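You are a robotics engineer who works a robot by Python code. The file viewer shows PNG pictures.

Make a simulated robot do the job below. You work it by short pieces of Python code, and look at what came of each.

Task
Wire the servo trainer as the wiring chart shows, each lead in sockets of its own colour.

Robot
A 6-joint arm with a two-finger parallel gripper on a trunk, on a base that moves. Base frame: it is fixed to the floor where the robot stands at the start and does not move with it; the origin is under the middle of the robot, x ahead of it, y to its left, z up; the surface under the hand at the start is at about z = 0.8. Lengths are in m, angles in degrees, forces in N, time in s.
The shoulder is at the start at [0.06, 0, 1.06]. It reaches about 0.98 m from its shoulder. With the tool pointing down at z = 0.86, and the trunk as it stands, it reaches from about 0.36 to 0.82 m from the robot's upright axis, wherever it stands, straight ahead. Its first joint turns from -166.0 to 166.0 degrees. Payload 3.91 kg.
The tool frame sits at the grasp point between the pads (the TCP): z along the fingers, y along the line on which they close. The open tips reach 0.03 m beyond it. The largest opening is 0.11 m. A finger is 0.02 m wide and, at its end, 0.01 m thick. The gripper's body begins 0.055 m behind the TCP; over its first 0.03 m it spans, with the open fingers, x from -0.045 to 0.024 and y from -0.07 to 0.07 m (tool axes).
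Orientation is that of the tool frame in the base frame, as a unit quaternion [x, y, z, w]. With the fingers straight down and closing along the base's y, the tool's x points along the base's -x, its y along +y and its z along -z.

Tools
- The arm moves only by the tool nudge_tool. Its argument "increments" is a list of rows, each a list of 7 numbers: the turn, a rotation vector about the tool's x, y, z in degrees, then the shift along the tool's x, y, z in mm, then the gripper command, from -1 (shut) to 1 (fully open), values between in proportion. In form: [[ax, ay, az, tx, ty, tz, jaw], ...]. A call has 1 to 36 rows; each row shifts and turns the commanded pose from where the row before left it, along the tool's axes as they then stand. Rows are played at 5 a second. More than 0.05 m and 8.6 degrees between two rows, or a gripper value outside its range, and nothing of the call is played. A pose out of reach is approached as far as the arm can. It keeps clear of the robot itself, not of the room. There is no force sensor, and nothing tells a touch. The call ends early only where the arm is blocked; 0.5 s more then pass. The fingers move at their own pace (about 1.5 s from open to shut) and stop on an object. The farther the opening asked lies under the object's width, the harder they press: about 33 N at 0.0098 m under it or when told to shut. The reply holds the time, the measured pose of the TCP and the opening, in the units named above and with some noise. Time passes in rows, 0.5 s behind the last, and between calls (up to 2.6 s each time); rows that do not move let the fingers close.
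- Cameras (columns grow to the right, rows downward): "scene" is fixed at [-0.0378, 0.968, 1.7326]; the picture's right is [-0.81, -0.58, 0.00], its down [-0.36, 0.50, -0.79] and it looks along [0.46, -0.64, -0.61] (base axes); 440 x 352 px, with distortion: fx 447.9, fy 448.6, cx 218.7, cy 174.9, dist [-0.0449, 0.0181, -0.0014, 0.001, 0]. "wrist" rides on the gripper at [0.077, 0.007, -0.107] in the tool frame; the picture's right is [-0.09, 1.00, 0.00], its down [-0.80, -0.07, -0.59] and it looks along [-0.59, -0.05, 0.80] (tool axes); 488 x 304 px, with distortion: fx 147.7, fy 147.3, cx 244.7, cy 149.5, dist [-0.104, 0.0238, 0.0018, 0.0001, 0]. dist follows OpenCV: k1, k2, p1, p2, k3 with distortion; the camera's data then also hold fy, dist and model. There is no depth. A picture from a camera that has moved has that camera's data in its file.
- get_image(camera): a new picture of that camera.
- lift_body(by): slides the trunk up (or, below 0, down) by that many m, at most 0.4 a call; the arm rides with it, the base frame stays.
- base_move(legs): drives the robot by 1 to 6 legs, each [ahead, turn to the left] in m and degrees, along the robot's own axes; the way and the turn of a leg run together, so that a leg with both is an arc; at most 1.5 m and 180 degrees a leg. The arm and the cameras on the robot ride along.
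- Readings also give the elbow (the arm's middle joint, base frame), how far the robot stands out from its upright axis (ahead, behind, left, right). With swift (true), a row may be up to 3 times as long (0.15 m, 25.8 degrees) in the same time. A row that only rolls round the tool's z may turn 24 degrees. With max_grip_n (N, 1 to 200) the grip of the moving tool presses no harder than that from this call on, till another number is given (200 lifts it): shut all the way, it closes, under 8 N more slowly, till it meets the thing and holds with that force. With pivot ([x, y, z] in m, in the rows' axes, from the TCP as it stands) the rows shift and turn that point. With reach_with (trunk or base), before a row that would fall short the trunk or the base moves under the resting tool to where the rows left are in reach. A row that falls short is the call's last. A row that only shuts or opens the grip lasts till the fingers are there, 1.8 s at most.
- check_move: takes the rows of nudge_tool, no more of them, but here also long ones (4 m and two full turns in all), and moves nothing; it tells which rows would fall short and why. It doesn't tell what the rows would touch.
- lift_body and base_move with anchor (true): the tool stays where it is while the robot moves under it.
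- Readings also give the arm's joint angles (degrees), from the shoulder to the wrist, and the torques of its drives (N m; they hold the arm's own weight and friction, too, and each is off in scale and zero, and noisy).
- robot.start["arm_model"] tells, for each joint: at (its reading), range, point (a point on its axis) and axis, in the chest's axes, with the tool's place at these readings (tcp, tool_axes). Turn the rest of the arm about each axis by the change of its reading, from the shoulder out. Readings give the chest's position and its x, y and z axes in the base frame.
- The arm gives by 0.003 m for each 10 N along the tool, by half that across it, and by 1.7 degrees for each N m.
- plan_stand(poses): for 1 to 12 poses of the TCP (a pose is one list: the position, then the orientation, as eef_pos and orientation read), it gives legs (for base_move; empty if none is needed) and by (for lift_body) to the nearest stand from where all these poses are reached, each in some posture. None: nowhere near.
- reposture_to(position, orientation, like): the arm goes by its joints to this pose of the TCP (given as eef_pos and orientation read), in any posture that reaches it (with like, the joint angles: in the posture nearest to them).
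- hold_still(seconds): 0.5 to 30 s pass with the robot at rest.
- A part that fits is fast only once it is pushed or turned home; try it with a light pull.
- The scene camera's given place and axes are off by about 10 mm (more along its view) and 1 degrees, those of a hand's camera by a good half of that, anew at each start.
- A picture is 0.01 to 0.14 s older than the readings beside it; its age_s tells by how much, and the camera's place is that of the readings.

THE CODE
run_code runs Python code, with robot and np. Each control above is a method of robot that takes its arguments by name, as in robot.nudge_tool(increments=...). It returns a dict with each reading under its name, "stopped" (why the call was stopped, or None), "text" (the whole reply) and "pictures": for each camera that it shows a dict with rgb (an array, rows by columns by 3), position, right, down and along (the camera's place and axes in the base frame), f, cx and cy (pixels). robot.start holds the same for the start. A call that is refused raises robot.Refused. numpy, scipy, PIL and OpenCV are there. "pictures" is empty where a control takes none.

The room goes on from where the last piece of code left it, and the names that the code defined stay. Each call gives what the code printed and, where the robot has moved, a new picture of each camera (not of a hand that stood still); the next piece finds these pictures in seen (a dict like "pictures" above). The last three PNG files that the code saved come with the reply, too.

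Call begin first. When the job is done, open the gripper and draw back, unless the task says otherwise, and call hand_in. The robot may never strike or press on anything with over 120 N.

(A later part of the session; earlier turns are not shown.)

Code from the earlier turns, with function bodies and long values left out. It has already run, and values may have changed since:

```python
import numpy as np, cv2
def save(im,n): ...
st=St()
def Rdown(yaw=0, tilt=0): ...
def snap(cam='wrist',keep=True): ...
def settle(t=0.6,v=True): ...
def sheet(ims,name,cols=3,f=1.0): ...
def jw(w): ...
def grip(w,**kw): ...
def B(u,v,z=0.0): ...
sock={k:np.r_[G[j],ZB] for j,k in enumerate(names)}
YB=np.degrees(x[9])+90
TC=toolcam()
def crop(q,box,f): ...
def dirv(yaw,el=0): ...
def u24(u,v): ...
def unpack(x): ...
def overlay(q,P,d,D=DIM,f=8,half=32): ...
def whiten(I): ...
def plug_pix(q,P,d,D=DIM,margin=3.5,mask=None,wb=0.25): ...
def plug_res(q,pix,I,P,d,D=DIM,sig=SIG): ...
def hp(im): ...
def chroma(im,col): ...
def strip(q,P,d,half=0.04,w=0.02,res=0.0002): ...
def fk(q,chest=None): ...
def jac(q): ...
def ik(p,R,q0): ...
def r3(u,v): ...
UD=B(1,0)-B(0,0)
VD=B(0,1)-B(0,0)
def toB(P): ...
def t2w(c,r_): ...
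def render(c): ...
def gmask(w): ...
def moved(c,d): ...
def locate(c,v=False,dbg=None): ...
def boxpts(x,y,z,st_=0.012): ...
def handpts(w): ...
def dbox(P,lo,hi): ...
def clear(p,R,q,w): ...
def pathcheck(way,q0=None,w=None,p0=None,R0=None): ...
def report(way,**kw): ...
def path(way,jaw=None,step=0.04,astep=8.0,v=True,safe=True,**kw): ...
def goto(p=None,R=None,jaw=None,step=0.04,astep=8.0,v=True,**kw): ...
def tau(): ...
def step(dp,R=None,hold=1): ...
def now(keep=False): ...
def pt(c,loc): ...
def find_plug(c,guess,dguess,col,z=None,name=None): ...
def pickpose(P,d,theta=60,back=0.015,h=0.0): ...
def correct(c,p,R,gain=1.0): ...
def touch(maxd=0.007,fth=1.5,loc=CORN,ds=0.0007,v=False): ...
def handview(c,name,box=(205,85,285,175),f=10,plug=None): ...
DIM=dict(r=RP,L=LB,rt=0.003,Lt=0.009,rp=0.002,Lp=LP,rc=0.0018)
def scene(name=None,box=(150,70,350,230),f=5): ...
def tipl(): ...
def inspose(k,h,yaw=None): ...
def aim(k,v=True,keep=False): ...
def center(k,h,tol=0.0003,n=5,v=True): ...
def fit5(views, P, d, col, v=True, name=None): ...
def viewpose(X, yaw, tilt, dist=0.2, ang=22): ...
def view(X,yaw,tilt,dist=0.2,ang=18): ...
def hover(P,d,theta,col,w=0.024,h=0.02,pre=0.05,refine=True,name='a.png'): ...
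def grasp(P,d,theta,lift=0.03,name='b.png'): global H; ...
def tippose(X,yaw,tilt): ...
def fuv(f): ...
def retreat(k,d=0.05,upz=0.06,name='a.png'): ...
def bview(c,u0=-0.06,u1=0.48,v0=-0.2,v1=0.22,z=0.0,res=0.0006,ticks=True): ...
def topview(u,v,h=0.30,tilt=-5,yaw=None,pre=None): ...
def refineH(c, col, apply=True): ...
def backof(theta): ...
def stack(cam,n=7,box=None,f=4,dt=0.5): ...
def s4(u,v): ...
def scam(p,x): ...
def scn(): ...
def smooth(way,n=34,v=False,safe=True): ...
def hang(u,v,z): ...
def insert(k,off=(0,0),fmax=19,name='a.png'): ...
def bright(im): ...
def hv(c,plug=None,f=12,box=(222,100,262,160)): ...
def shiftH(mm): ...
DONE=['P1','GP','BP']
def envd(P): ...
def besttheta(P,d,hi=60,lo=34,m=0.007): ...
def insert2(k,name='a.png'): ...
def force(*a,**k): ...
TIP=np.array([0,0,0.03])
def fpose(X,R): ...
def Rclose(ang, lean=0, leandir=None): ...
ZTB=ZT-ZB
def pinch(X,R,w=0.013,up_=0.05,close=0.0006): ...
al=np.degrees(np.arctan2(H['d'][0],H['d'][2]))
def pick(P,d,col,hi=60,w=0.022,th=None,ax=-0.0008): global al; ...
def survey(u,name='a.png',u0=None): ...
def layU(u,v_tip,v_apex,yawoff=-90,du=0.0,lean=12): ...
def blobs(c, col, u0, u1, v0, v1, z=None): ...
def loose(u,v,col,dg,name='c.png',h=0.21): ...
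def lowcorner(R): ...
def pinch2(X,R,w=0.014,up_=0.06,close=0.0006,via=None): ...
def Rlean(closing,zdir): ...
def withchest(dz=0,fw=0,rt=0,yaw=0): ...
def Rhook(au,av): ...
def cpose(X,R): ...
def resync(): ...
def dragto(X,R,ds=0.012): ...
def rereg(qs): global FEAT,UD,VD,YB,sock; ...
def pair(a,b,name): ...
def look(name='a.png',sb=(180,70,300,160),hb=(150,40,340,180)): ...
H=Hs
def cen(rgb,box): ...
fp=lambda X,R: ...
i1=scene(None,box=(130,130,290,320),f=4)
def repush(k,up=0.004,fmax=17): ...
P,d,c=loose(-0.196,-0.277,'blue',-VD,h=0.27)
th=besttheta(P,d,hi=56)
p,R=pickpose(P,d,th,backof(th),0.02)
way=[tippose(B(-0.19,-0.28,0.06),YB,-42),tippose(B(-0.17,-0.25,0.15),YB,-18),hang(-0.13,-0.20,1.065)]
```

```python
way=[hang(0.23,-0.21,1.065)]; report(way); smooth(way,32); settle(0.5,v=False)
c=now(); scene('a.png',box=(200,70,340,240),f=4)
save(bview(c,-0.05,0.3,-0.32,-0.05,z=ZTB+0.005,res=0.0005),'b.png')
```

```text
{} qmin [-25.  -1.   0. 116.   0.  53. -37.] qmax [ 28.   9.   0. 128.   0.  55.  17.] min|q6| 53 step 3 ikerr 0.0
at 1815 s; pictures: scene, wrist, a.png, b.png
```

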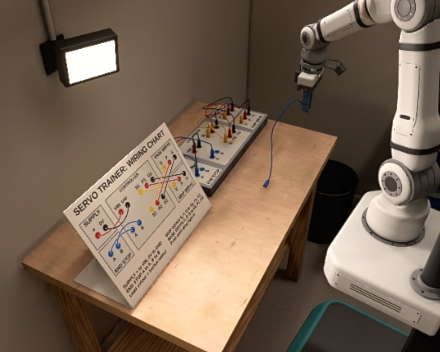

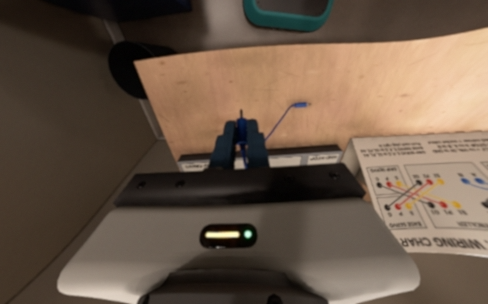

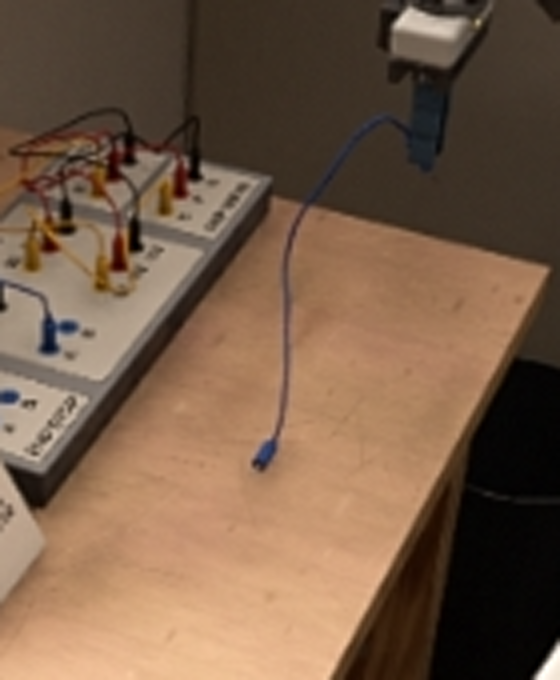

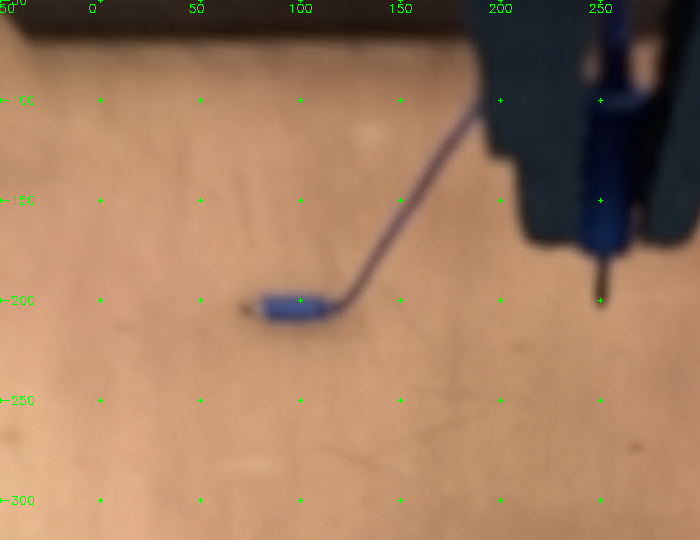

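```python
way=[tippose(B(0.20,-0.19,0.14),YB+8,8),tippose(B(0.165,-0.09,0.08),YB+12,24),tippose(B(0.15,-0.025,0.04),YB+14,al),inspose('CB',0.012,YB+14)]
report(way+[inspose('CB',-0.015,YB+14)]); smooth(way,34); settle(0.6,v=False)
c,e=aim('CB'); look(sb=(170,90,290,210));
```

```text
{'fing-board': 3, 'fing-plugs': 13} qmin [  14.    9.    0.  108.    0.   21. -120.] qmax [ 28.  41.   0. 116.  89.  55. -37.] min|q6| 21 step 12 ikerr 0.0
tip-sock u,v,z mm [-0.06 -0.02  7.67] n 12 rms 0.08 axis [0. 0.]
at 1823 s; pictures: scene, wrist, a.png
```

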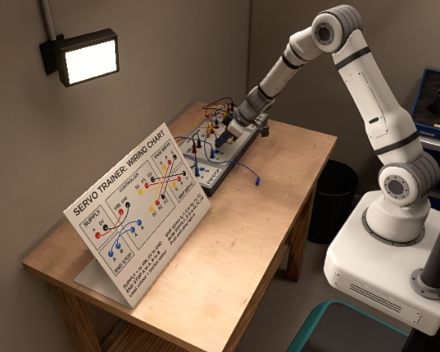

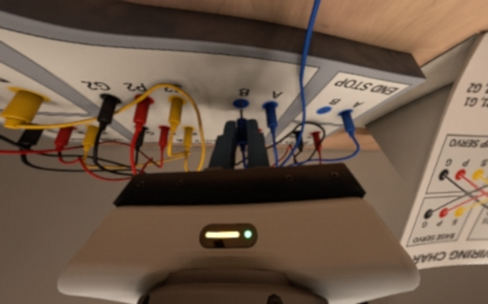

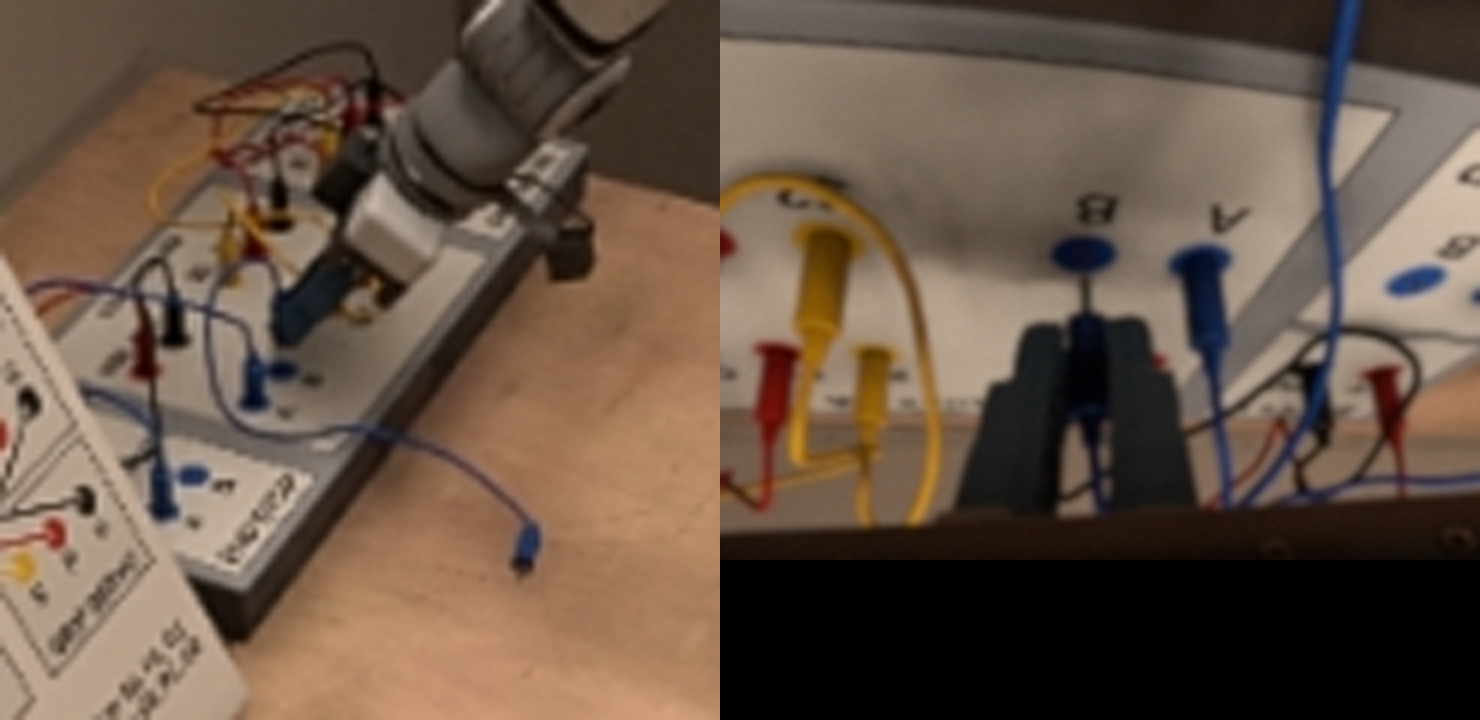

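```python
r=insert2('CB'); print(r)
if r=='home':
    retreat('CB',d=0.06,upz=0.08,name='b.png'); grip(0.11)
    P,d,c=loose(0.10,-0.195,'blue',-UD,h=0.24); th=besttheta(P,d,hi=54)
```

```text
-0.1,-1.0,2.1:1 -0.3,-0.1,0.5:0 -0.3,0.0,0.2:1 -0.2,0.4,-1.6:-1 -0.2,0.5,-1.2:-1 -0.1,0.2,-2.3:1 -0.1,0.1,-3.0:1 -0.1,0.1,-3.8:3 -0.1,0.1,-4.4:2 -0.1,0.1,-4.8:3 -0.1,0.1,-6.2:2 -0.1,0.1,-7.4:3 -0.1,0.2,-8.1:4 -0.1,0.2,-8.8:6 -0.1,0.2,-9.5:7 -0.0,0.2,-9.7:8 -0.0,0.2,-12.1:8 0.0,0.1,-14.0:6 -0.0,0.2,-14.0:11 -0.0,0.2,-14.0:12 -0.0,0.3,-14.0:15 0.0,0.3,-14.0:17 -0.0,0.3,-14.0:21
CB home F [ 0.9  2.7 20.6] n 12 axis [1.2 0.3] open 0.0105
eased [ 2.   1.7 -0.5] -14.03
tip-sock u,v,z mm [ -0.84  -0.13 -15.14] n 12 rms 0.14 axis [ 0.1 -0.1]
home
F [-0.2 -2.6  2.5]
plug front [ 0.5009 -0.0322  0.8067] dir 111.2 score 0.85
uv [ 0.081 -0.177 -0.034]
theta 54 {'body-table': 21, 'fing-table': -1, 'body-board': 28} [23. 56.  0. 96. 37. 75. 20.]
at 1853 s; pictures: scene, wrist, a.png, b.png, c.png
```

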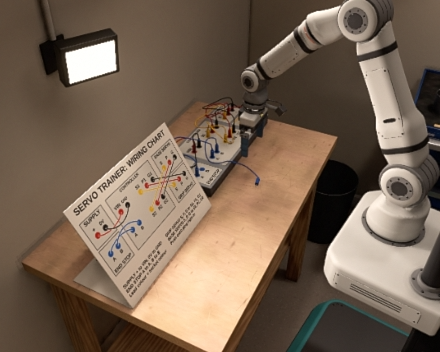

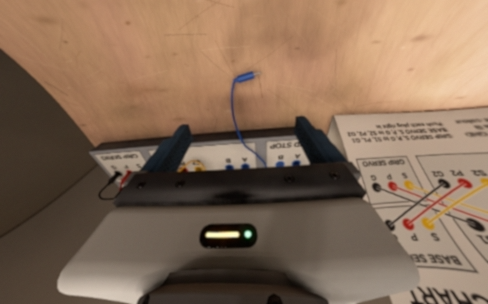

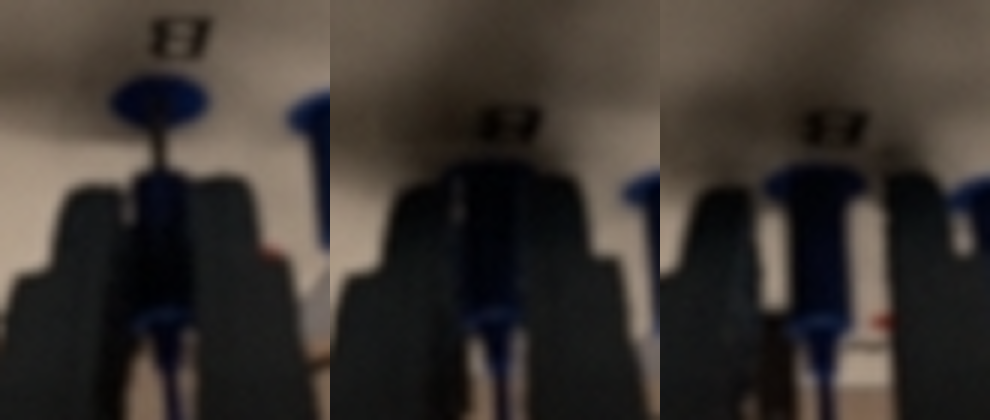

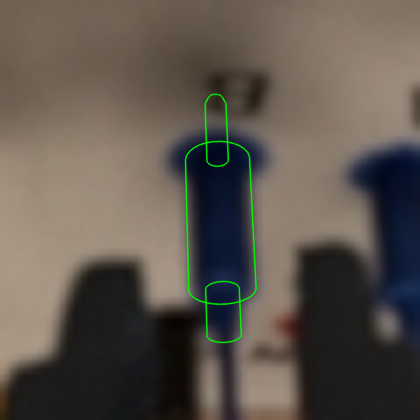

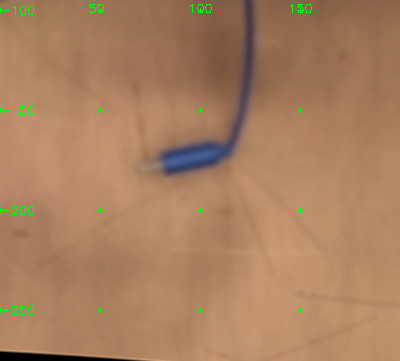

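```python
th=52
p,R=pickpose(P,d,th,backof(th),0.02)
way=[(p+[-0.01,0,0.09],R)]
report(way+[(p,R)]); path(way,jaw=jw(0.022),v=False)
pick(P,d,'blue',th=th); print(al, (H['P']-np.array([0.01,0,0.03]))@H['d'])
```

```text
{'fing-table': 19, 'body-board': 36, 'fing-board': 28} qmin [  6.  23.   0.  98.  -0.  44. -14.] qmax [ 23.  52.   0. 113.  36.  81.  26.] min|q6| 44 step 4 ikerr 0.0
plug front [ 0.499  -0.0308  0.8067] dir 110.7 score 0.81
shift mm [-1.9  1.4  0. ]
{'body-table': 24, 'fing-table': -1, 'body-board': 30} qmin [23. 52.  0. 98. 36. 73. 21.] qmax [23. 54.  0. 98. 37. 74. 22.] min|q6| 73 step 1 ikerr 0.0001
touch [ 0.  -0.2  2.2] corner [ 0.5071 -0.0463  0.7998]
open 0.0107
{'P': array([ 0.00561719, -0.0002    ,  0.03880075]), 'd': array([0.61968468, 0.        , 0.78485088])}
open 0.0107
front edge shift mm -1.0
38.293111856731876 0.003391309814959086
at 1863 s; pictures: scene, wrist, a.png, b.png
```

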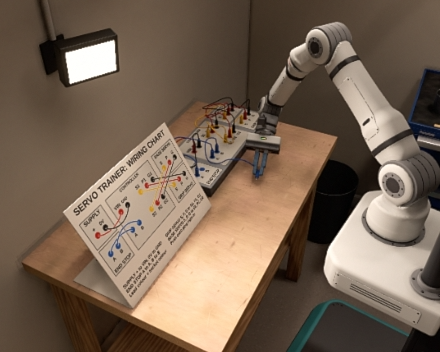

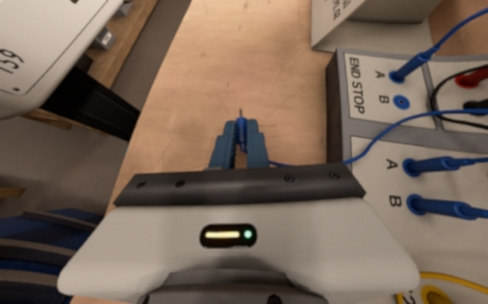

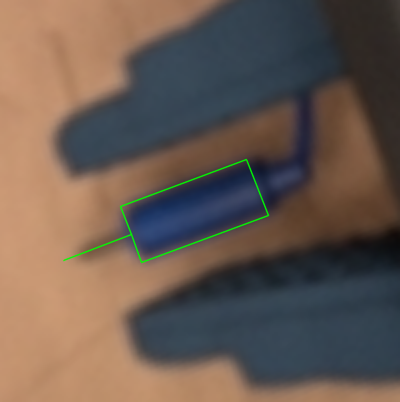

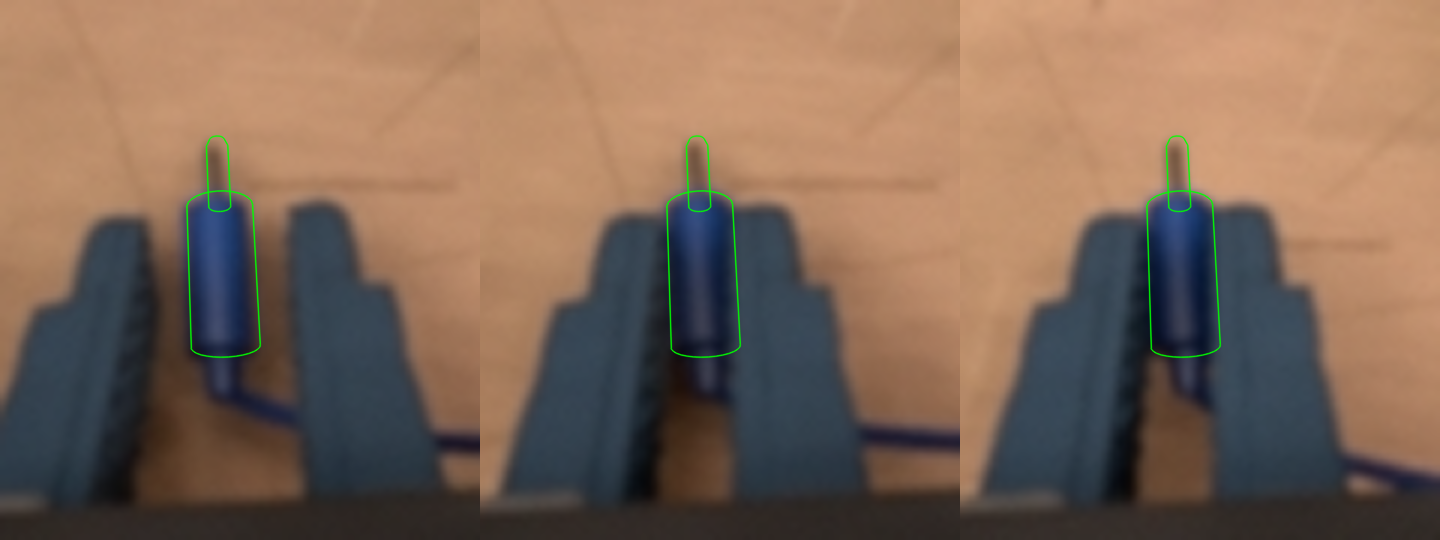

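```python
way=[tippose(B(0.09,-0.165,0.07),YB-60,-35),tippose(B(0.10,-0.07,0.18),YB-25,-3),tippose(B(0.105,0.06,0.23),YB+12,25),tippose(B(0.09,0.16,0.19),YB+22,al)]
way2=[tippose(B(0.08,0.16,0.13),YB+22,al),tippose(B(0.05,0.06,0.115),YB+22,al),tippose(B(0.038,0.0,0.075),YB+22,al)]
report(way+way2+[inspose('EB',-0.015,YB+22)])
smooth(way,36); settle(0.5,v=False); smooth(way2,26); settle(0.6,v=False)
look(sb=(150,80,270,200),hb=(130,0,360,180));
```

```text
{'fing-board': 3, 'fing-plugs': 12} qmin [   4.   28.    0.   69.    1.   21. -135.] qmax [ 23.  51.   0. 114. 105.  76.  25.] min|q6| 21 step 7 ikerr 0.0
at 1877 s; pictures: scene, wrist, a.png
```

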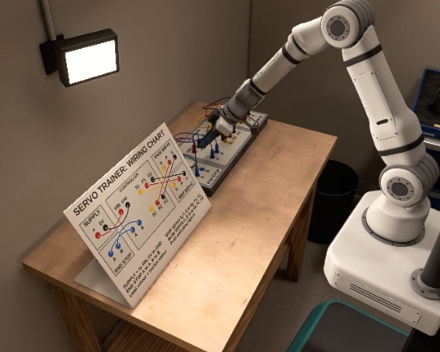

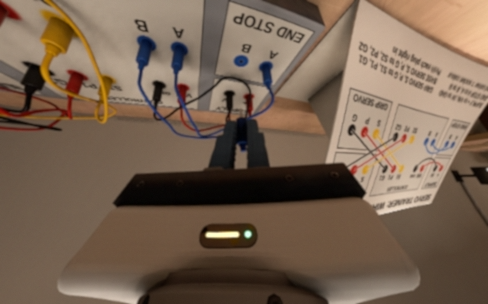

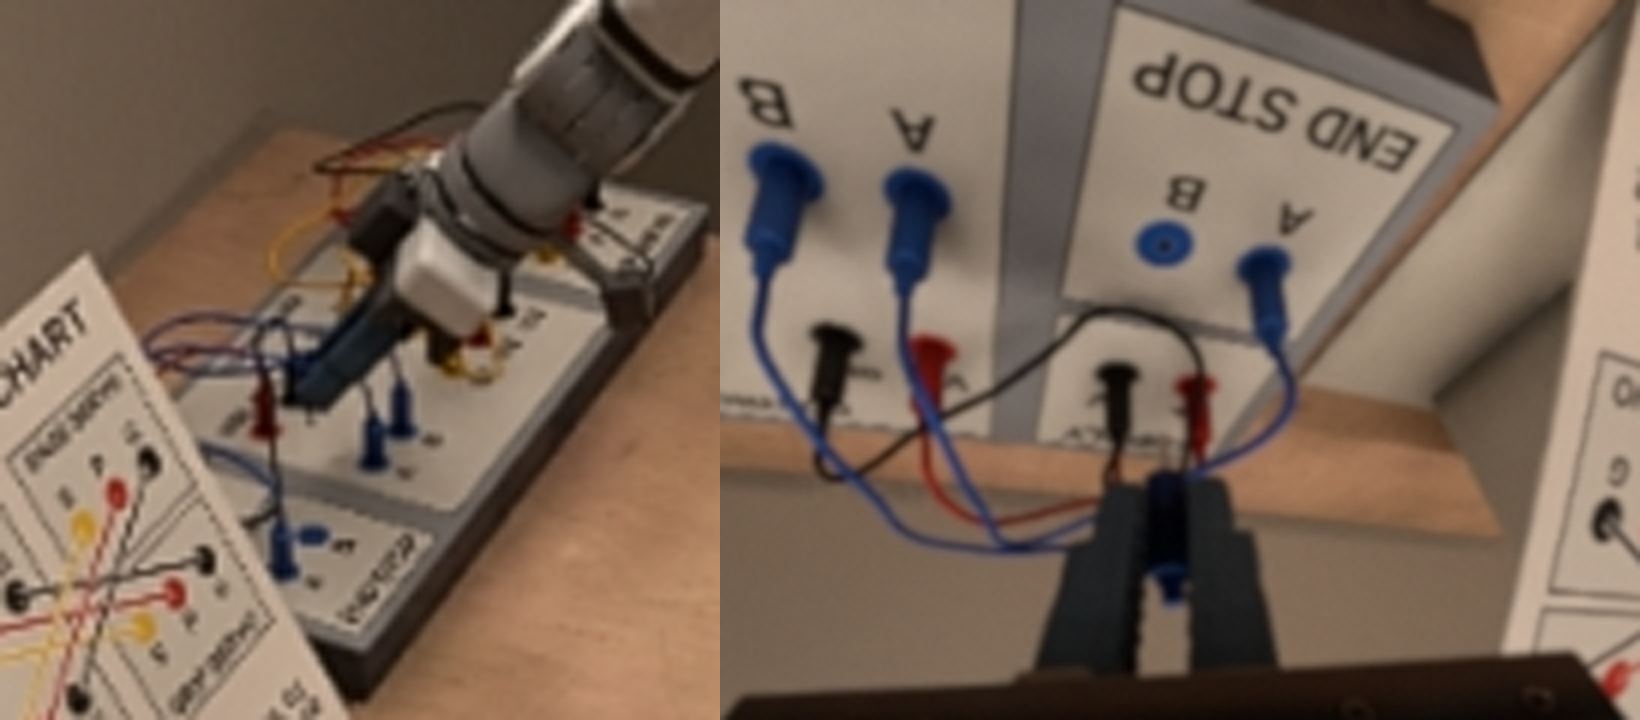

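```python
smooth([inspose('EB',0.012,YB+22)],12); settle(0.6,v=False); c,e=aim('EB')
r=insert2('EB'); print(r)
if r=='home': retreat('EB',d=0.06,upz=0.08,name='b.png')
```

```text
tip-sock u,v,z mm [-0.19  1.12  6.9 ] n 10 rms 0.08 axis [-0.4  0.1]
0.1,0.3,2.2:1 -0.8,0.2,1.5:1 -0.8,0.6,-0.3:-0 -0.7,0.5,-0.1:-1 -0.3,-0.2,-1.5:-1 -0.4,0.0,-2.6:-2 -0.4,0.0,-3.2:0 -0.4,-0.0,-3.5:1 -0.4,-0.1,-4.4:3 -0.4,-0.0,-5.9:2 -0.4,-0.1,-6.4:1 -0.4,0.0,-7.8:3 -0.4,0.1,-8.3:3 -0.4,0.0,-9.0:5 -0.4,0.0,-9.6:7 -0.3,0.0,-12.4:8 -0.3,0.0,-13.1:6 -0.3,0.1,-14.0:8 -0.3,0.1,-14.0:10 -0.3,0.1,-14.0:13 -0.3,0.2,-14.0:15 -0.3,0.2,-14.0:19 -0.3,0.2,-14.0:23
EB home F [-0.3  3.2 22.8] n 9 axis [1.2 0.7] open 0.0107
eased [1.9 2.5 1.7] -14.09
tip-sock u,v,z mm [ -1.1   -0.26 -15.2 ] n 9 rms 0.09 axis [ 0. -0.]
home
F [ 0.2 -1.7  2.4]
at 1907 s; pictures: scene, wrist, a.png, b.png
```

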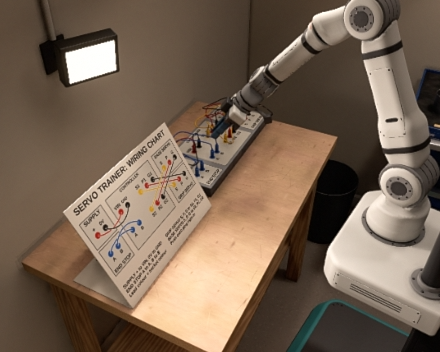

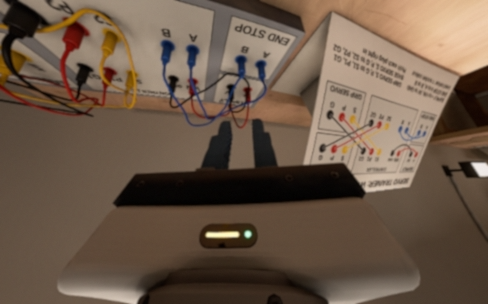

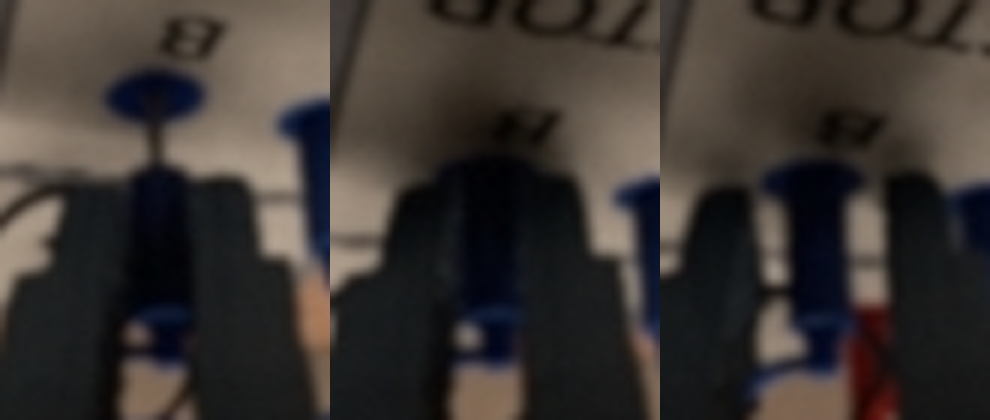

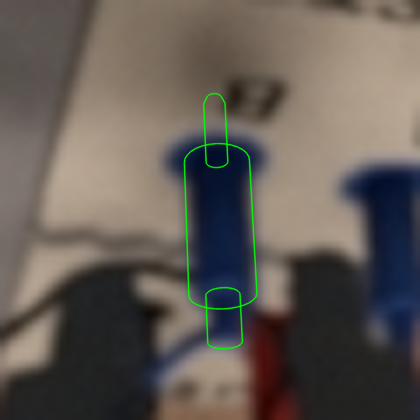

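```python
grip(0.11)
def vpose(u,v,h,yaw,tilt):
    R=Rdown(YB+yaw,tilt); return B(u,v,h)-R.apply(TC['position']*[1,0,1]),R
groups=[(0.03,['EA','EB','SP','S0']),(0.135,['CA','CB','VIN','GND']),(0.255,['S2','P2','G2','S1','P1','G1']),(0.39,['GS','GP','GG','BS','BP','BG'])]
V={}; 
for u,ks in groups:
    p,R=vpose(u+0.03,-0.10,0.165,15,38); way=[(p,R)]; print(np.round(toB(p+R.apply(TIP)),3)); report(way); path(way,step=0.025,v=False); settle(0.6,v=False); V[u]=locate(now(True),v=True)
def ov(c,k):
    im=overlay(c,sock[k],np.array([0,0,-1.]),DIM,f=7,half=22); im=np.clip((im/255.)**0.7*255,0,255).astype(np.uint8); cv2.putText(im,k,(5,22),0,0.7,(255,255,255),2); return im
sheet([ov(V[u],k) for u,ks in groups for k in ks],'a.png',5)
sheet([np.clip((crop(V[u],(140,10,350,140),4)/255.)**0.75*255,0,255).astype(np.uint8) for u,_ in groups],'b.png',2)
```

```text
[0.023 0.04  0.1  ]
{'fing-chart': 28} qmin [ -0.  21.   0. 107.  69.  15. -98.] qmax [  7.  32.   0. 118.  70.  24. -88.] min|q6| 15 step 3 ikerr 0.0
locate n 5 d [-0.02  0.29  0.06] [ 0.04 -0.02  0.04] rms 0.13
[0.128 0.04  0.1  ]
{} qmin [ -0.  32.   0. 102.  64.  15. -90.] qmax [ 11.  34.   0. 108.  72.  23. -89.] min|q6| 15 step 3 ikerr 0.0
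locate n 7 d [ 0.75 -0.54  0.4 ] [ 0.02 -0.01 -0.02] rms 0.12
[0.248 0.04  0.1  ]
{} qmin [ 11.  35.   0.  91.  55.  23. -91.] qmax [ 22.  40.   0. 102.  65.  33. -89.] min|q6| 23 step 3 ikerr 0.0
locate n 5 d [-0.3  -0.4   0.47] [ 0.05  0.03 -0.06] rms 0.05
[0.383 0.04  0.1  ]
{} qmin [ 22.  40.   0.  70.  46.  32. -90.] qmax [ 32.  51.   0.  91.  56.  45. -85.] min|q6| 32 step 4 ikerr 0.0
locate n 6 d [-0.05  0.12  0.86] [ 0.01 -0.08 -0.12] rms 0.07
at 1917 s; pictures: scene, wrist, a.png, b.png
```

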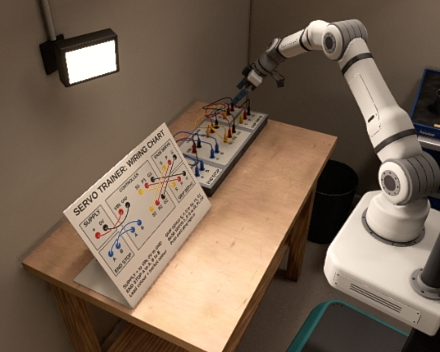

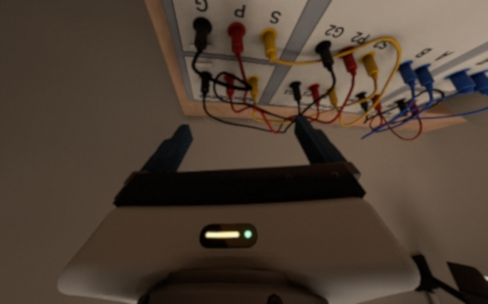

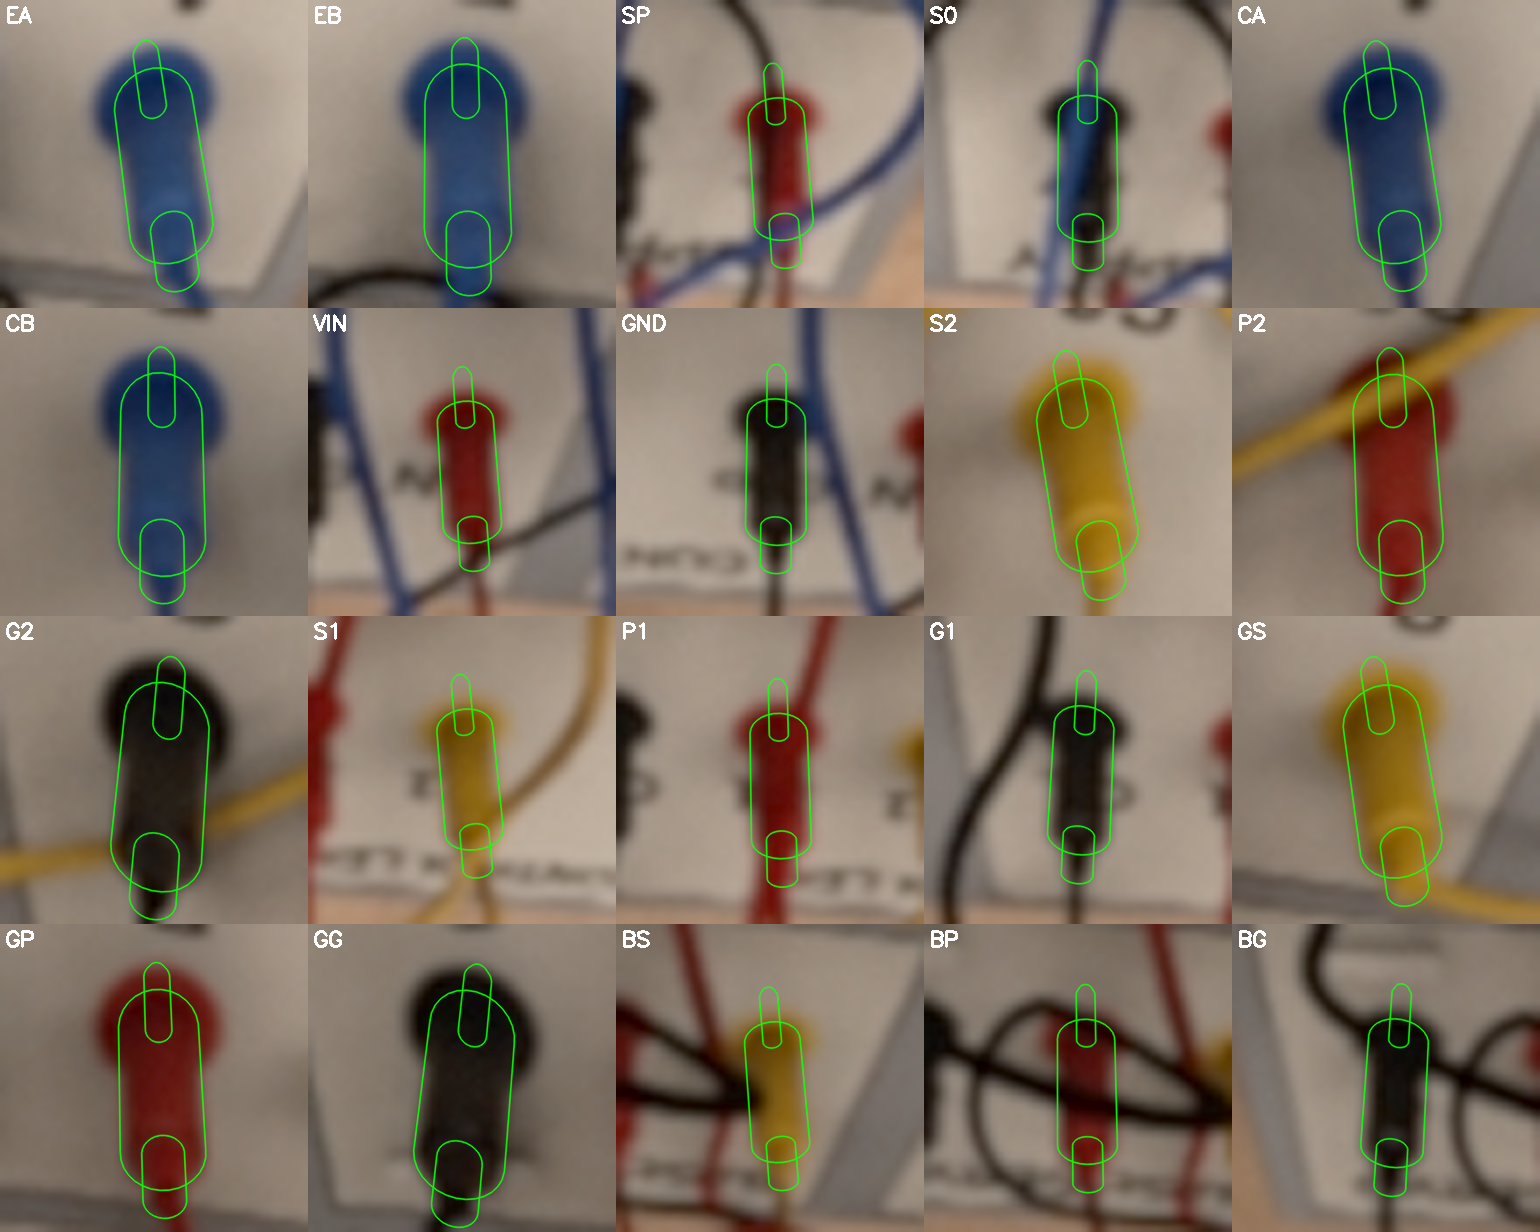

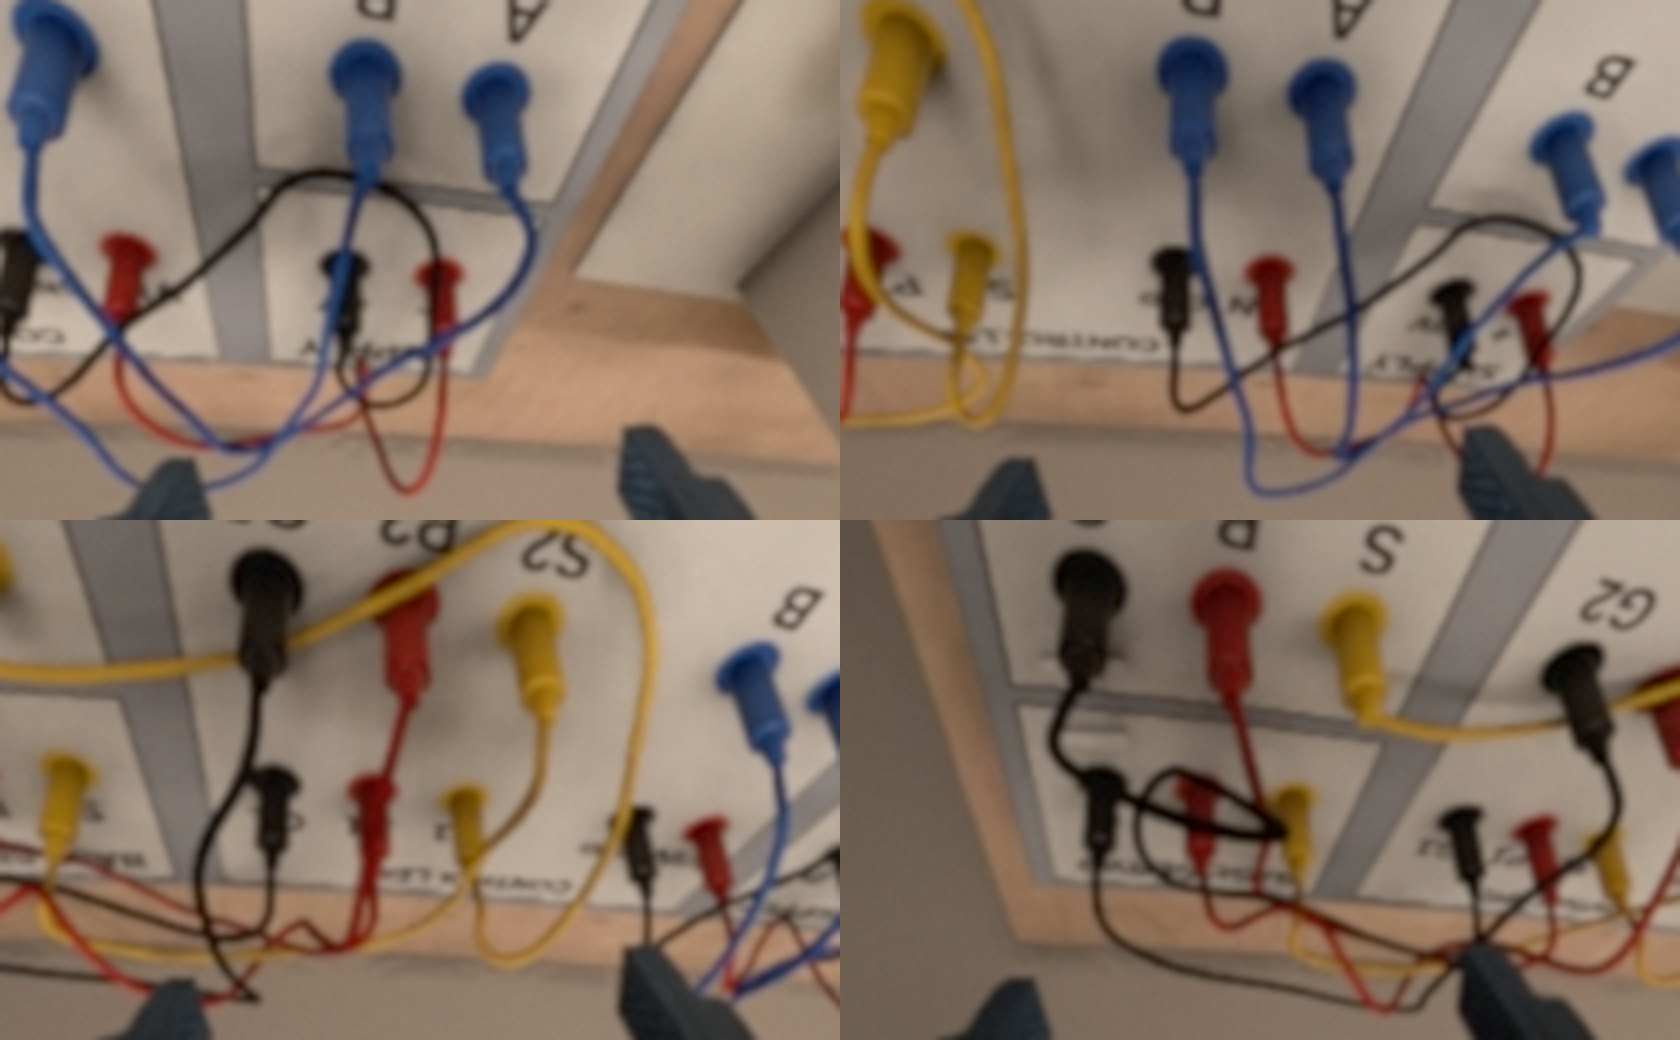

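```python
goto(st.p+st.R.apply([0,0,-0.04])+[0,0,0.05],step=0.02,v=False)
way=[vpose(0.1,-0.25,0.30,15,20),vpose(-0.27,-0.27,0.22,0,30)]
report(way); path(way,step=0.035,v=False); settle(0.6,v=False); c=now(True)
save(cv2.rotate(crop(c,(90,0,400,175),5),cv2.ROTATE_180),'a.png')
scene('b.png',box=(55,115,220,315),f=6);
```

```text
{} qmin [-44.   6.   0.  72. -46.  19. -81.] qmax [ 34.  43.   0. 127.  42.  50.  75.] min|q6| 19 step 9 ikerr 0.0
at 1924 s; pictures: scene, wrist, a.png, b.png
```

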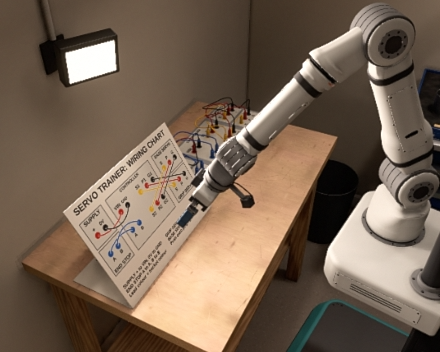

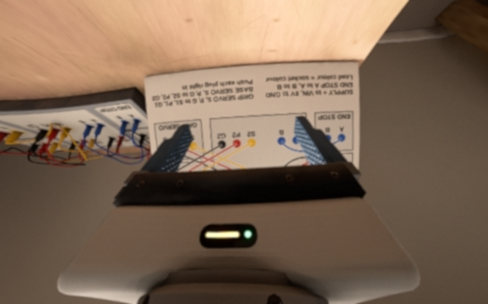

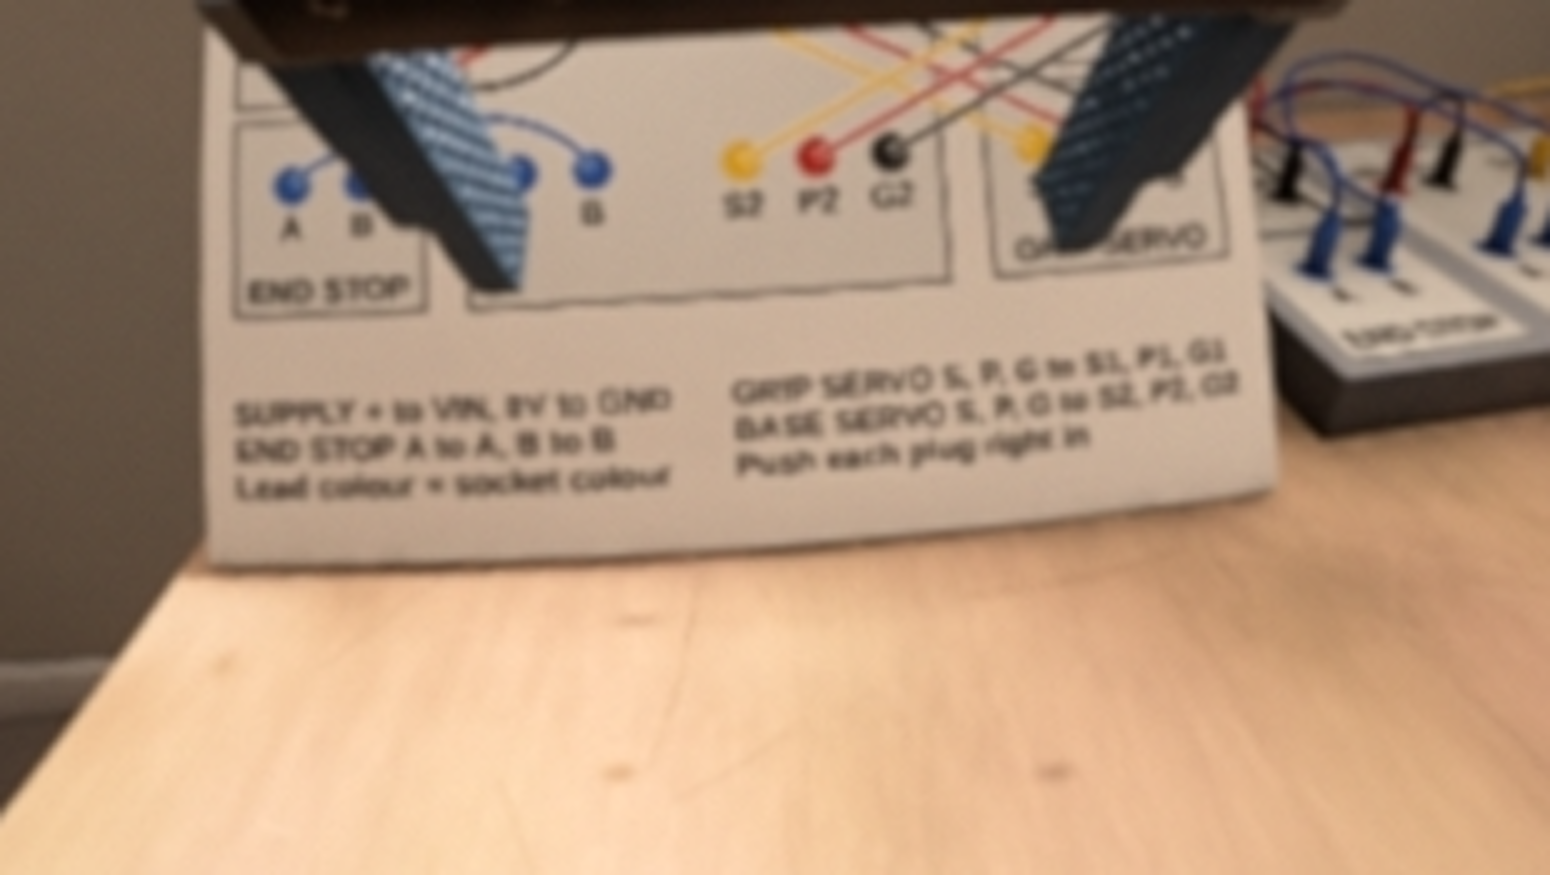

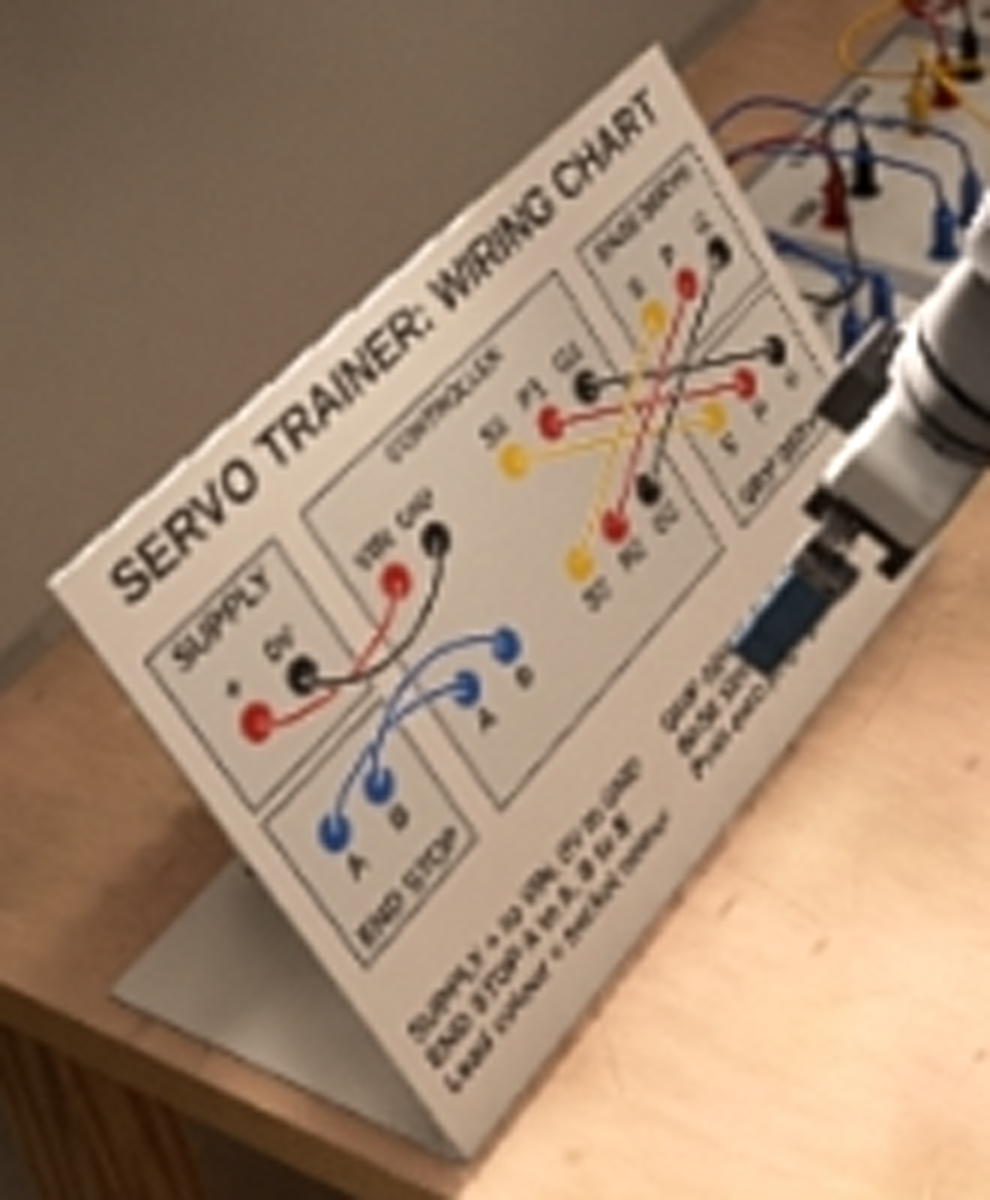

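```python
way=[vpose(-0.2,-0.28,0.30,0,15),vpose(0.22,-0.30,0.40,0,0)]
report(way); path(way,step=0.035,v=False); settle(3,v=False)
s0=robot.start['pictures']['scene']['rgb']; s1=snap('scene')['rgb']
f=lambda a:cv2.resize(a[70:352,10:350],None,fx=2.6,fy=2.6,interpolation=cv2.INTER_CUBIC)
pair(f(s0),f(s1),'a.png'); scene('b.png',box=(165,85,280,200),f=8)
print(st.last['text']); print(len(set(DONE)),DONE)
```

```text
{} qmin [-44.   1.   0. 105. -47.  23. -32.] qmax [ 23.  18.   0. 122.   2.  66.  77.] min|q6| 23 step 13 ikerr 0.0
time_s: 1930.3
eef_pos: [0.4726, -0.1754, 1.1243]
orientation: [-0.075, 0.997, 0.0, -0.001]
opening: 0.11
joint angles: [23.0, 8.6, 0.0, 106.0, 0.1, 65.4, -31.7]
joint torques: [-1.39, -11.38, 0.58, -9.29, 0.21, -0.15, 0.06]
elbow: [0.1494, -0.0366, 1.4493]
trunk travel left (down, up): [-0.485, 0.125]
robot x, y, heading: [-0.0004, 0.0033, 0.4]
stands out: [0.527, 0.26, 0.263, 0.263]
chest position: [0.0001, 0.0001, 1.0596]
chest axes: [[1.0, 0.0, -0.0001], [0.0, 1.0, 0.0], [0.0001, 0.0, 1.0]]
20 ['P1', 'GP', 'BP', 'P2', 'G1', 'GG', 'BS', 'S2', 'S1', 'GS', 'G2', 'BG', 'VIN', 'SP', 'GND', 'S0', 'CA', 'EA', 'CB', 'EB']
at 1930 s; pictures: scene, wrist, a.png, b.png
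```

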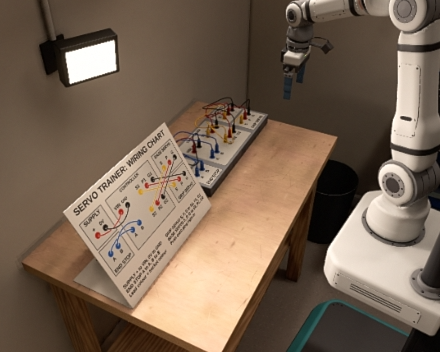

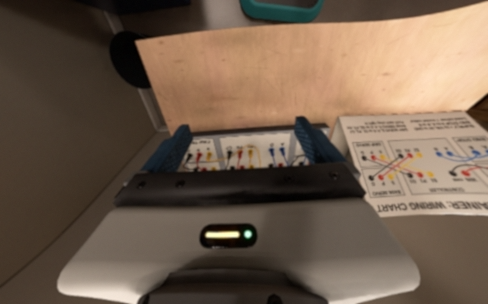

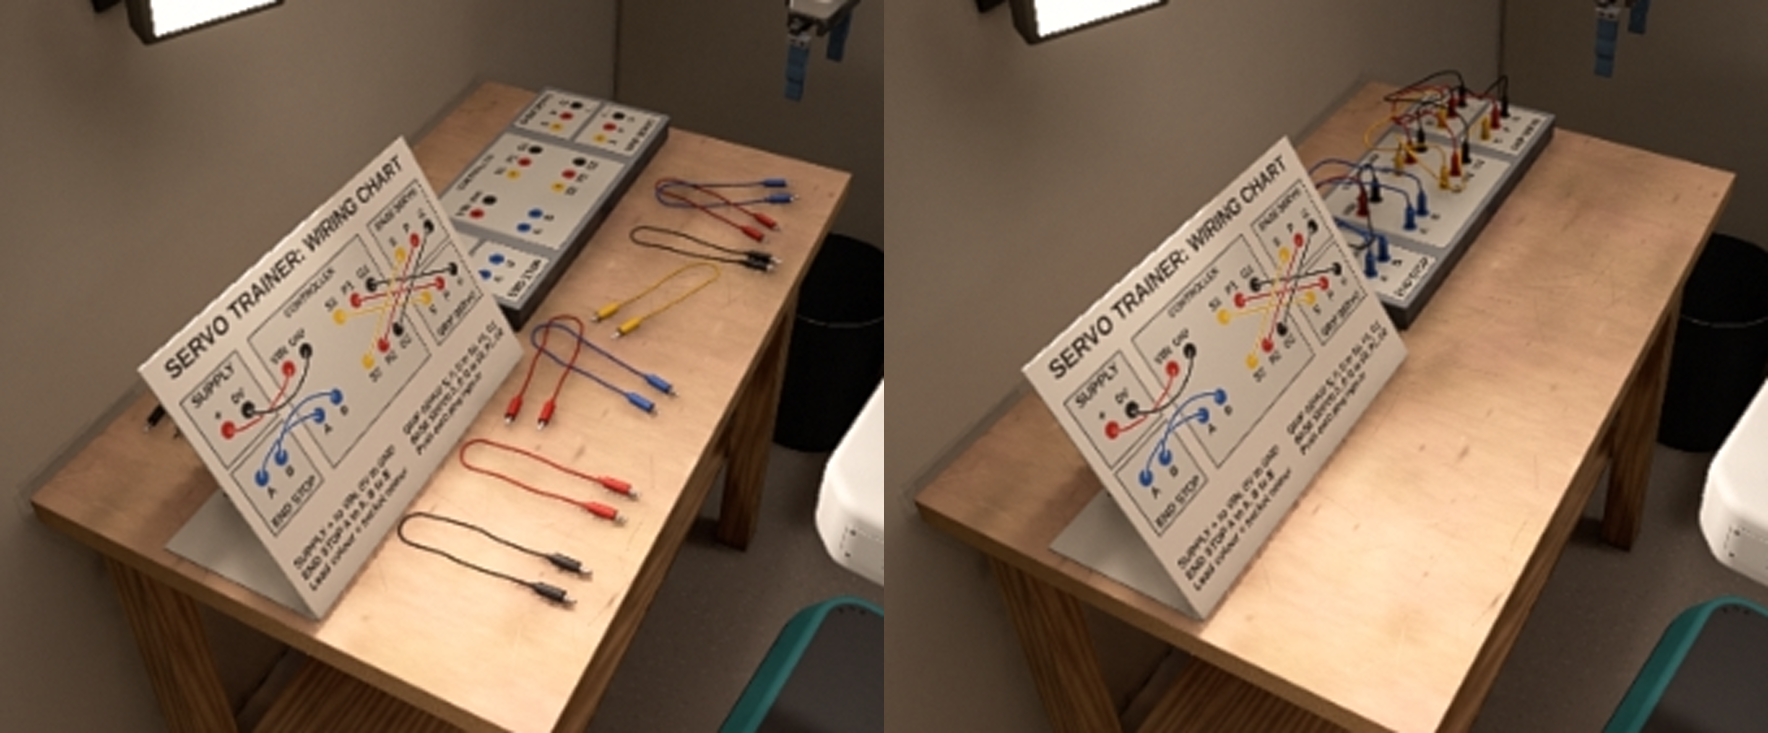

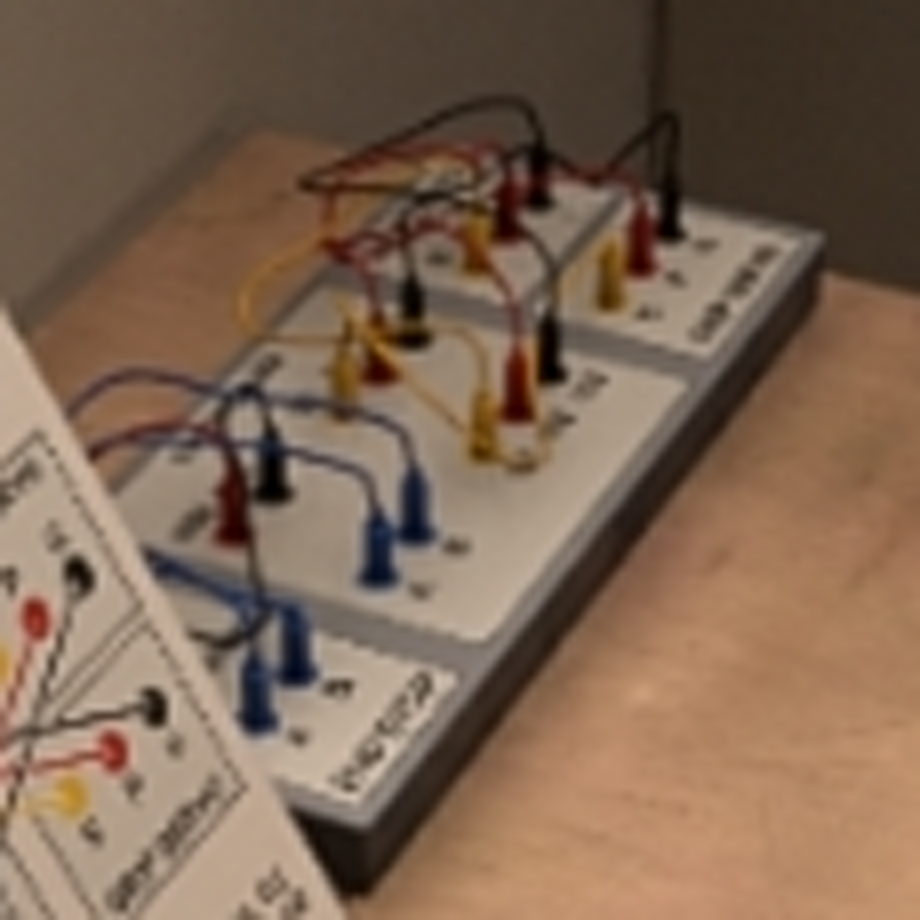

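Request:
hand_in()

```text
Handed in.
```

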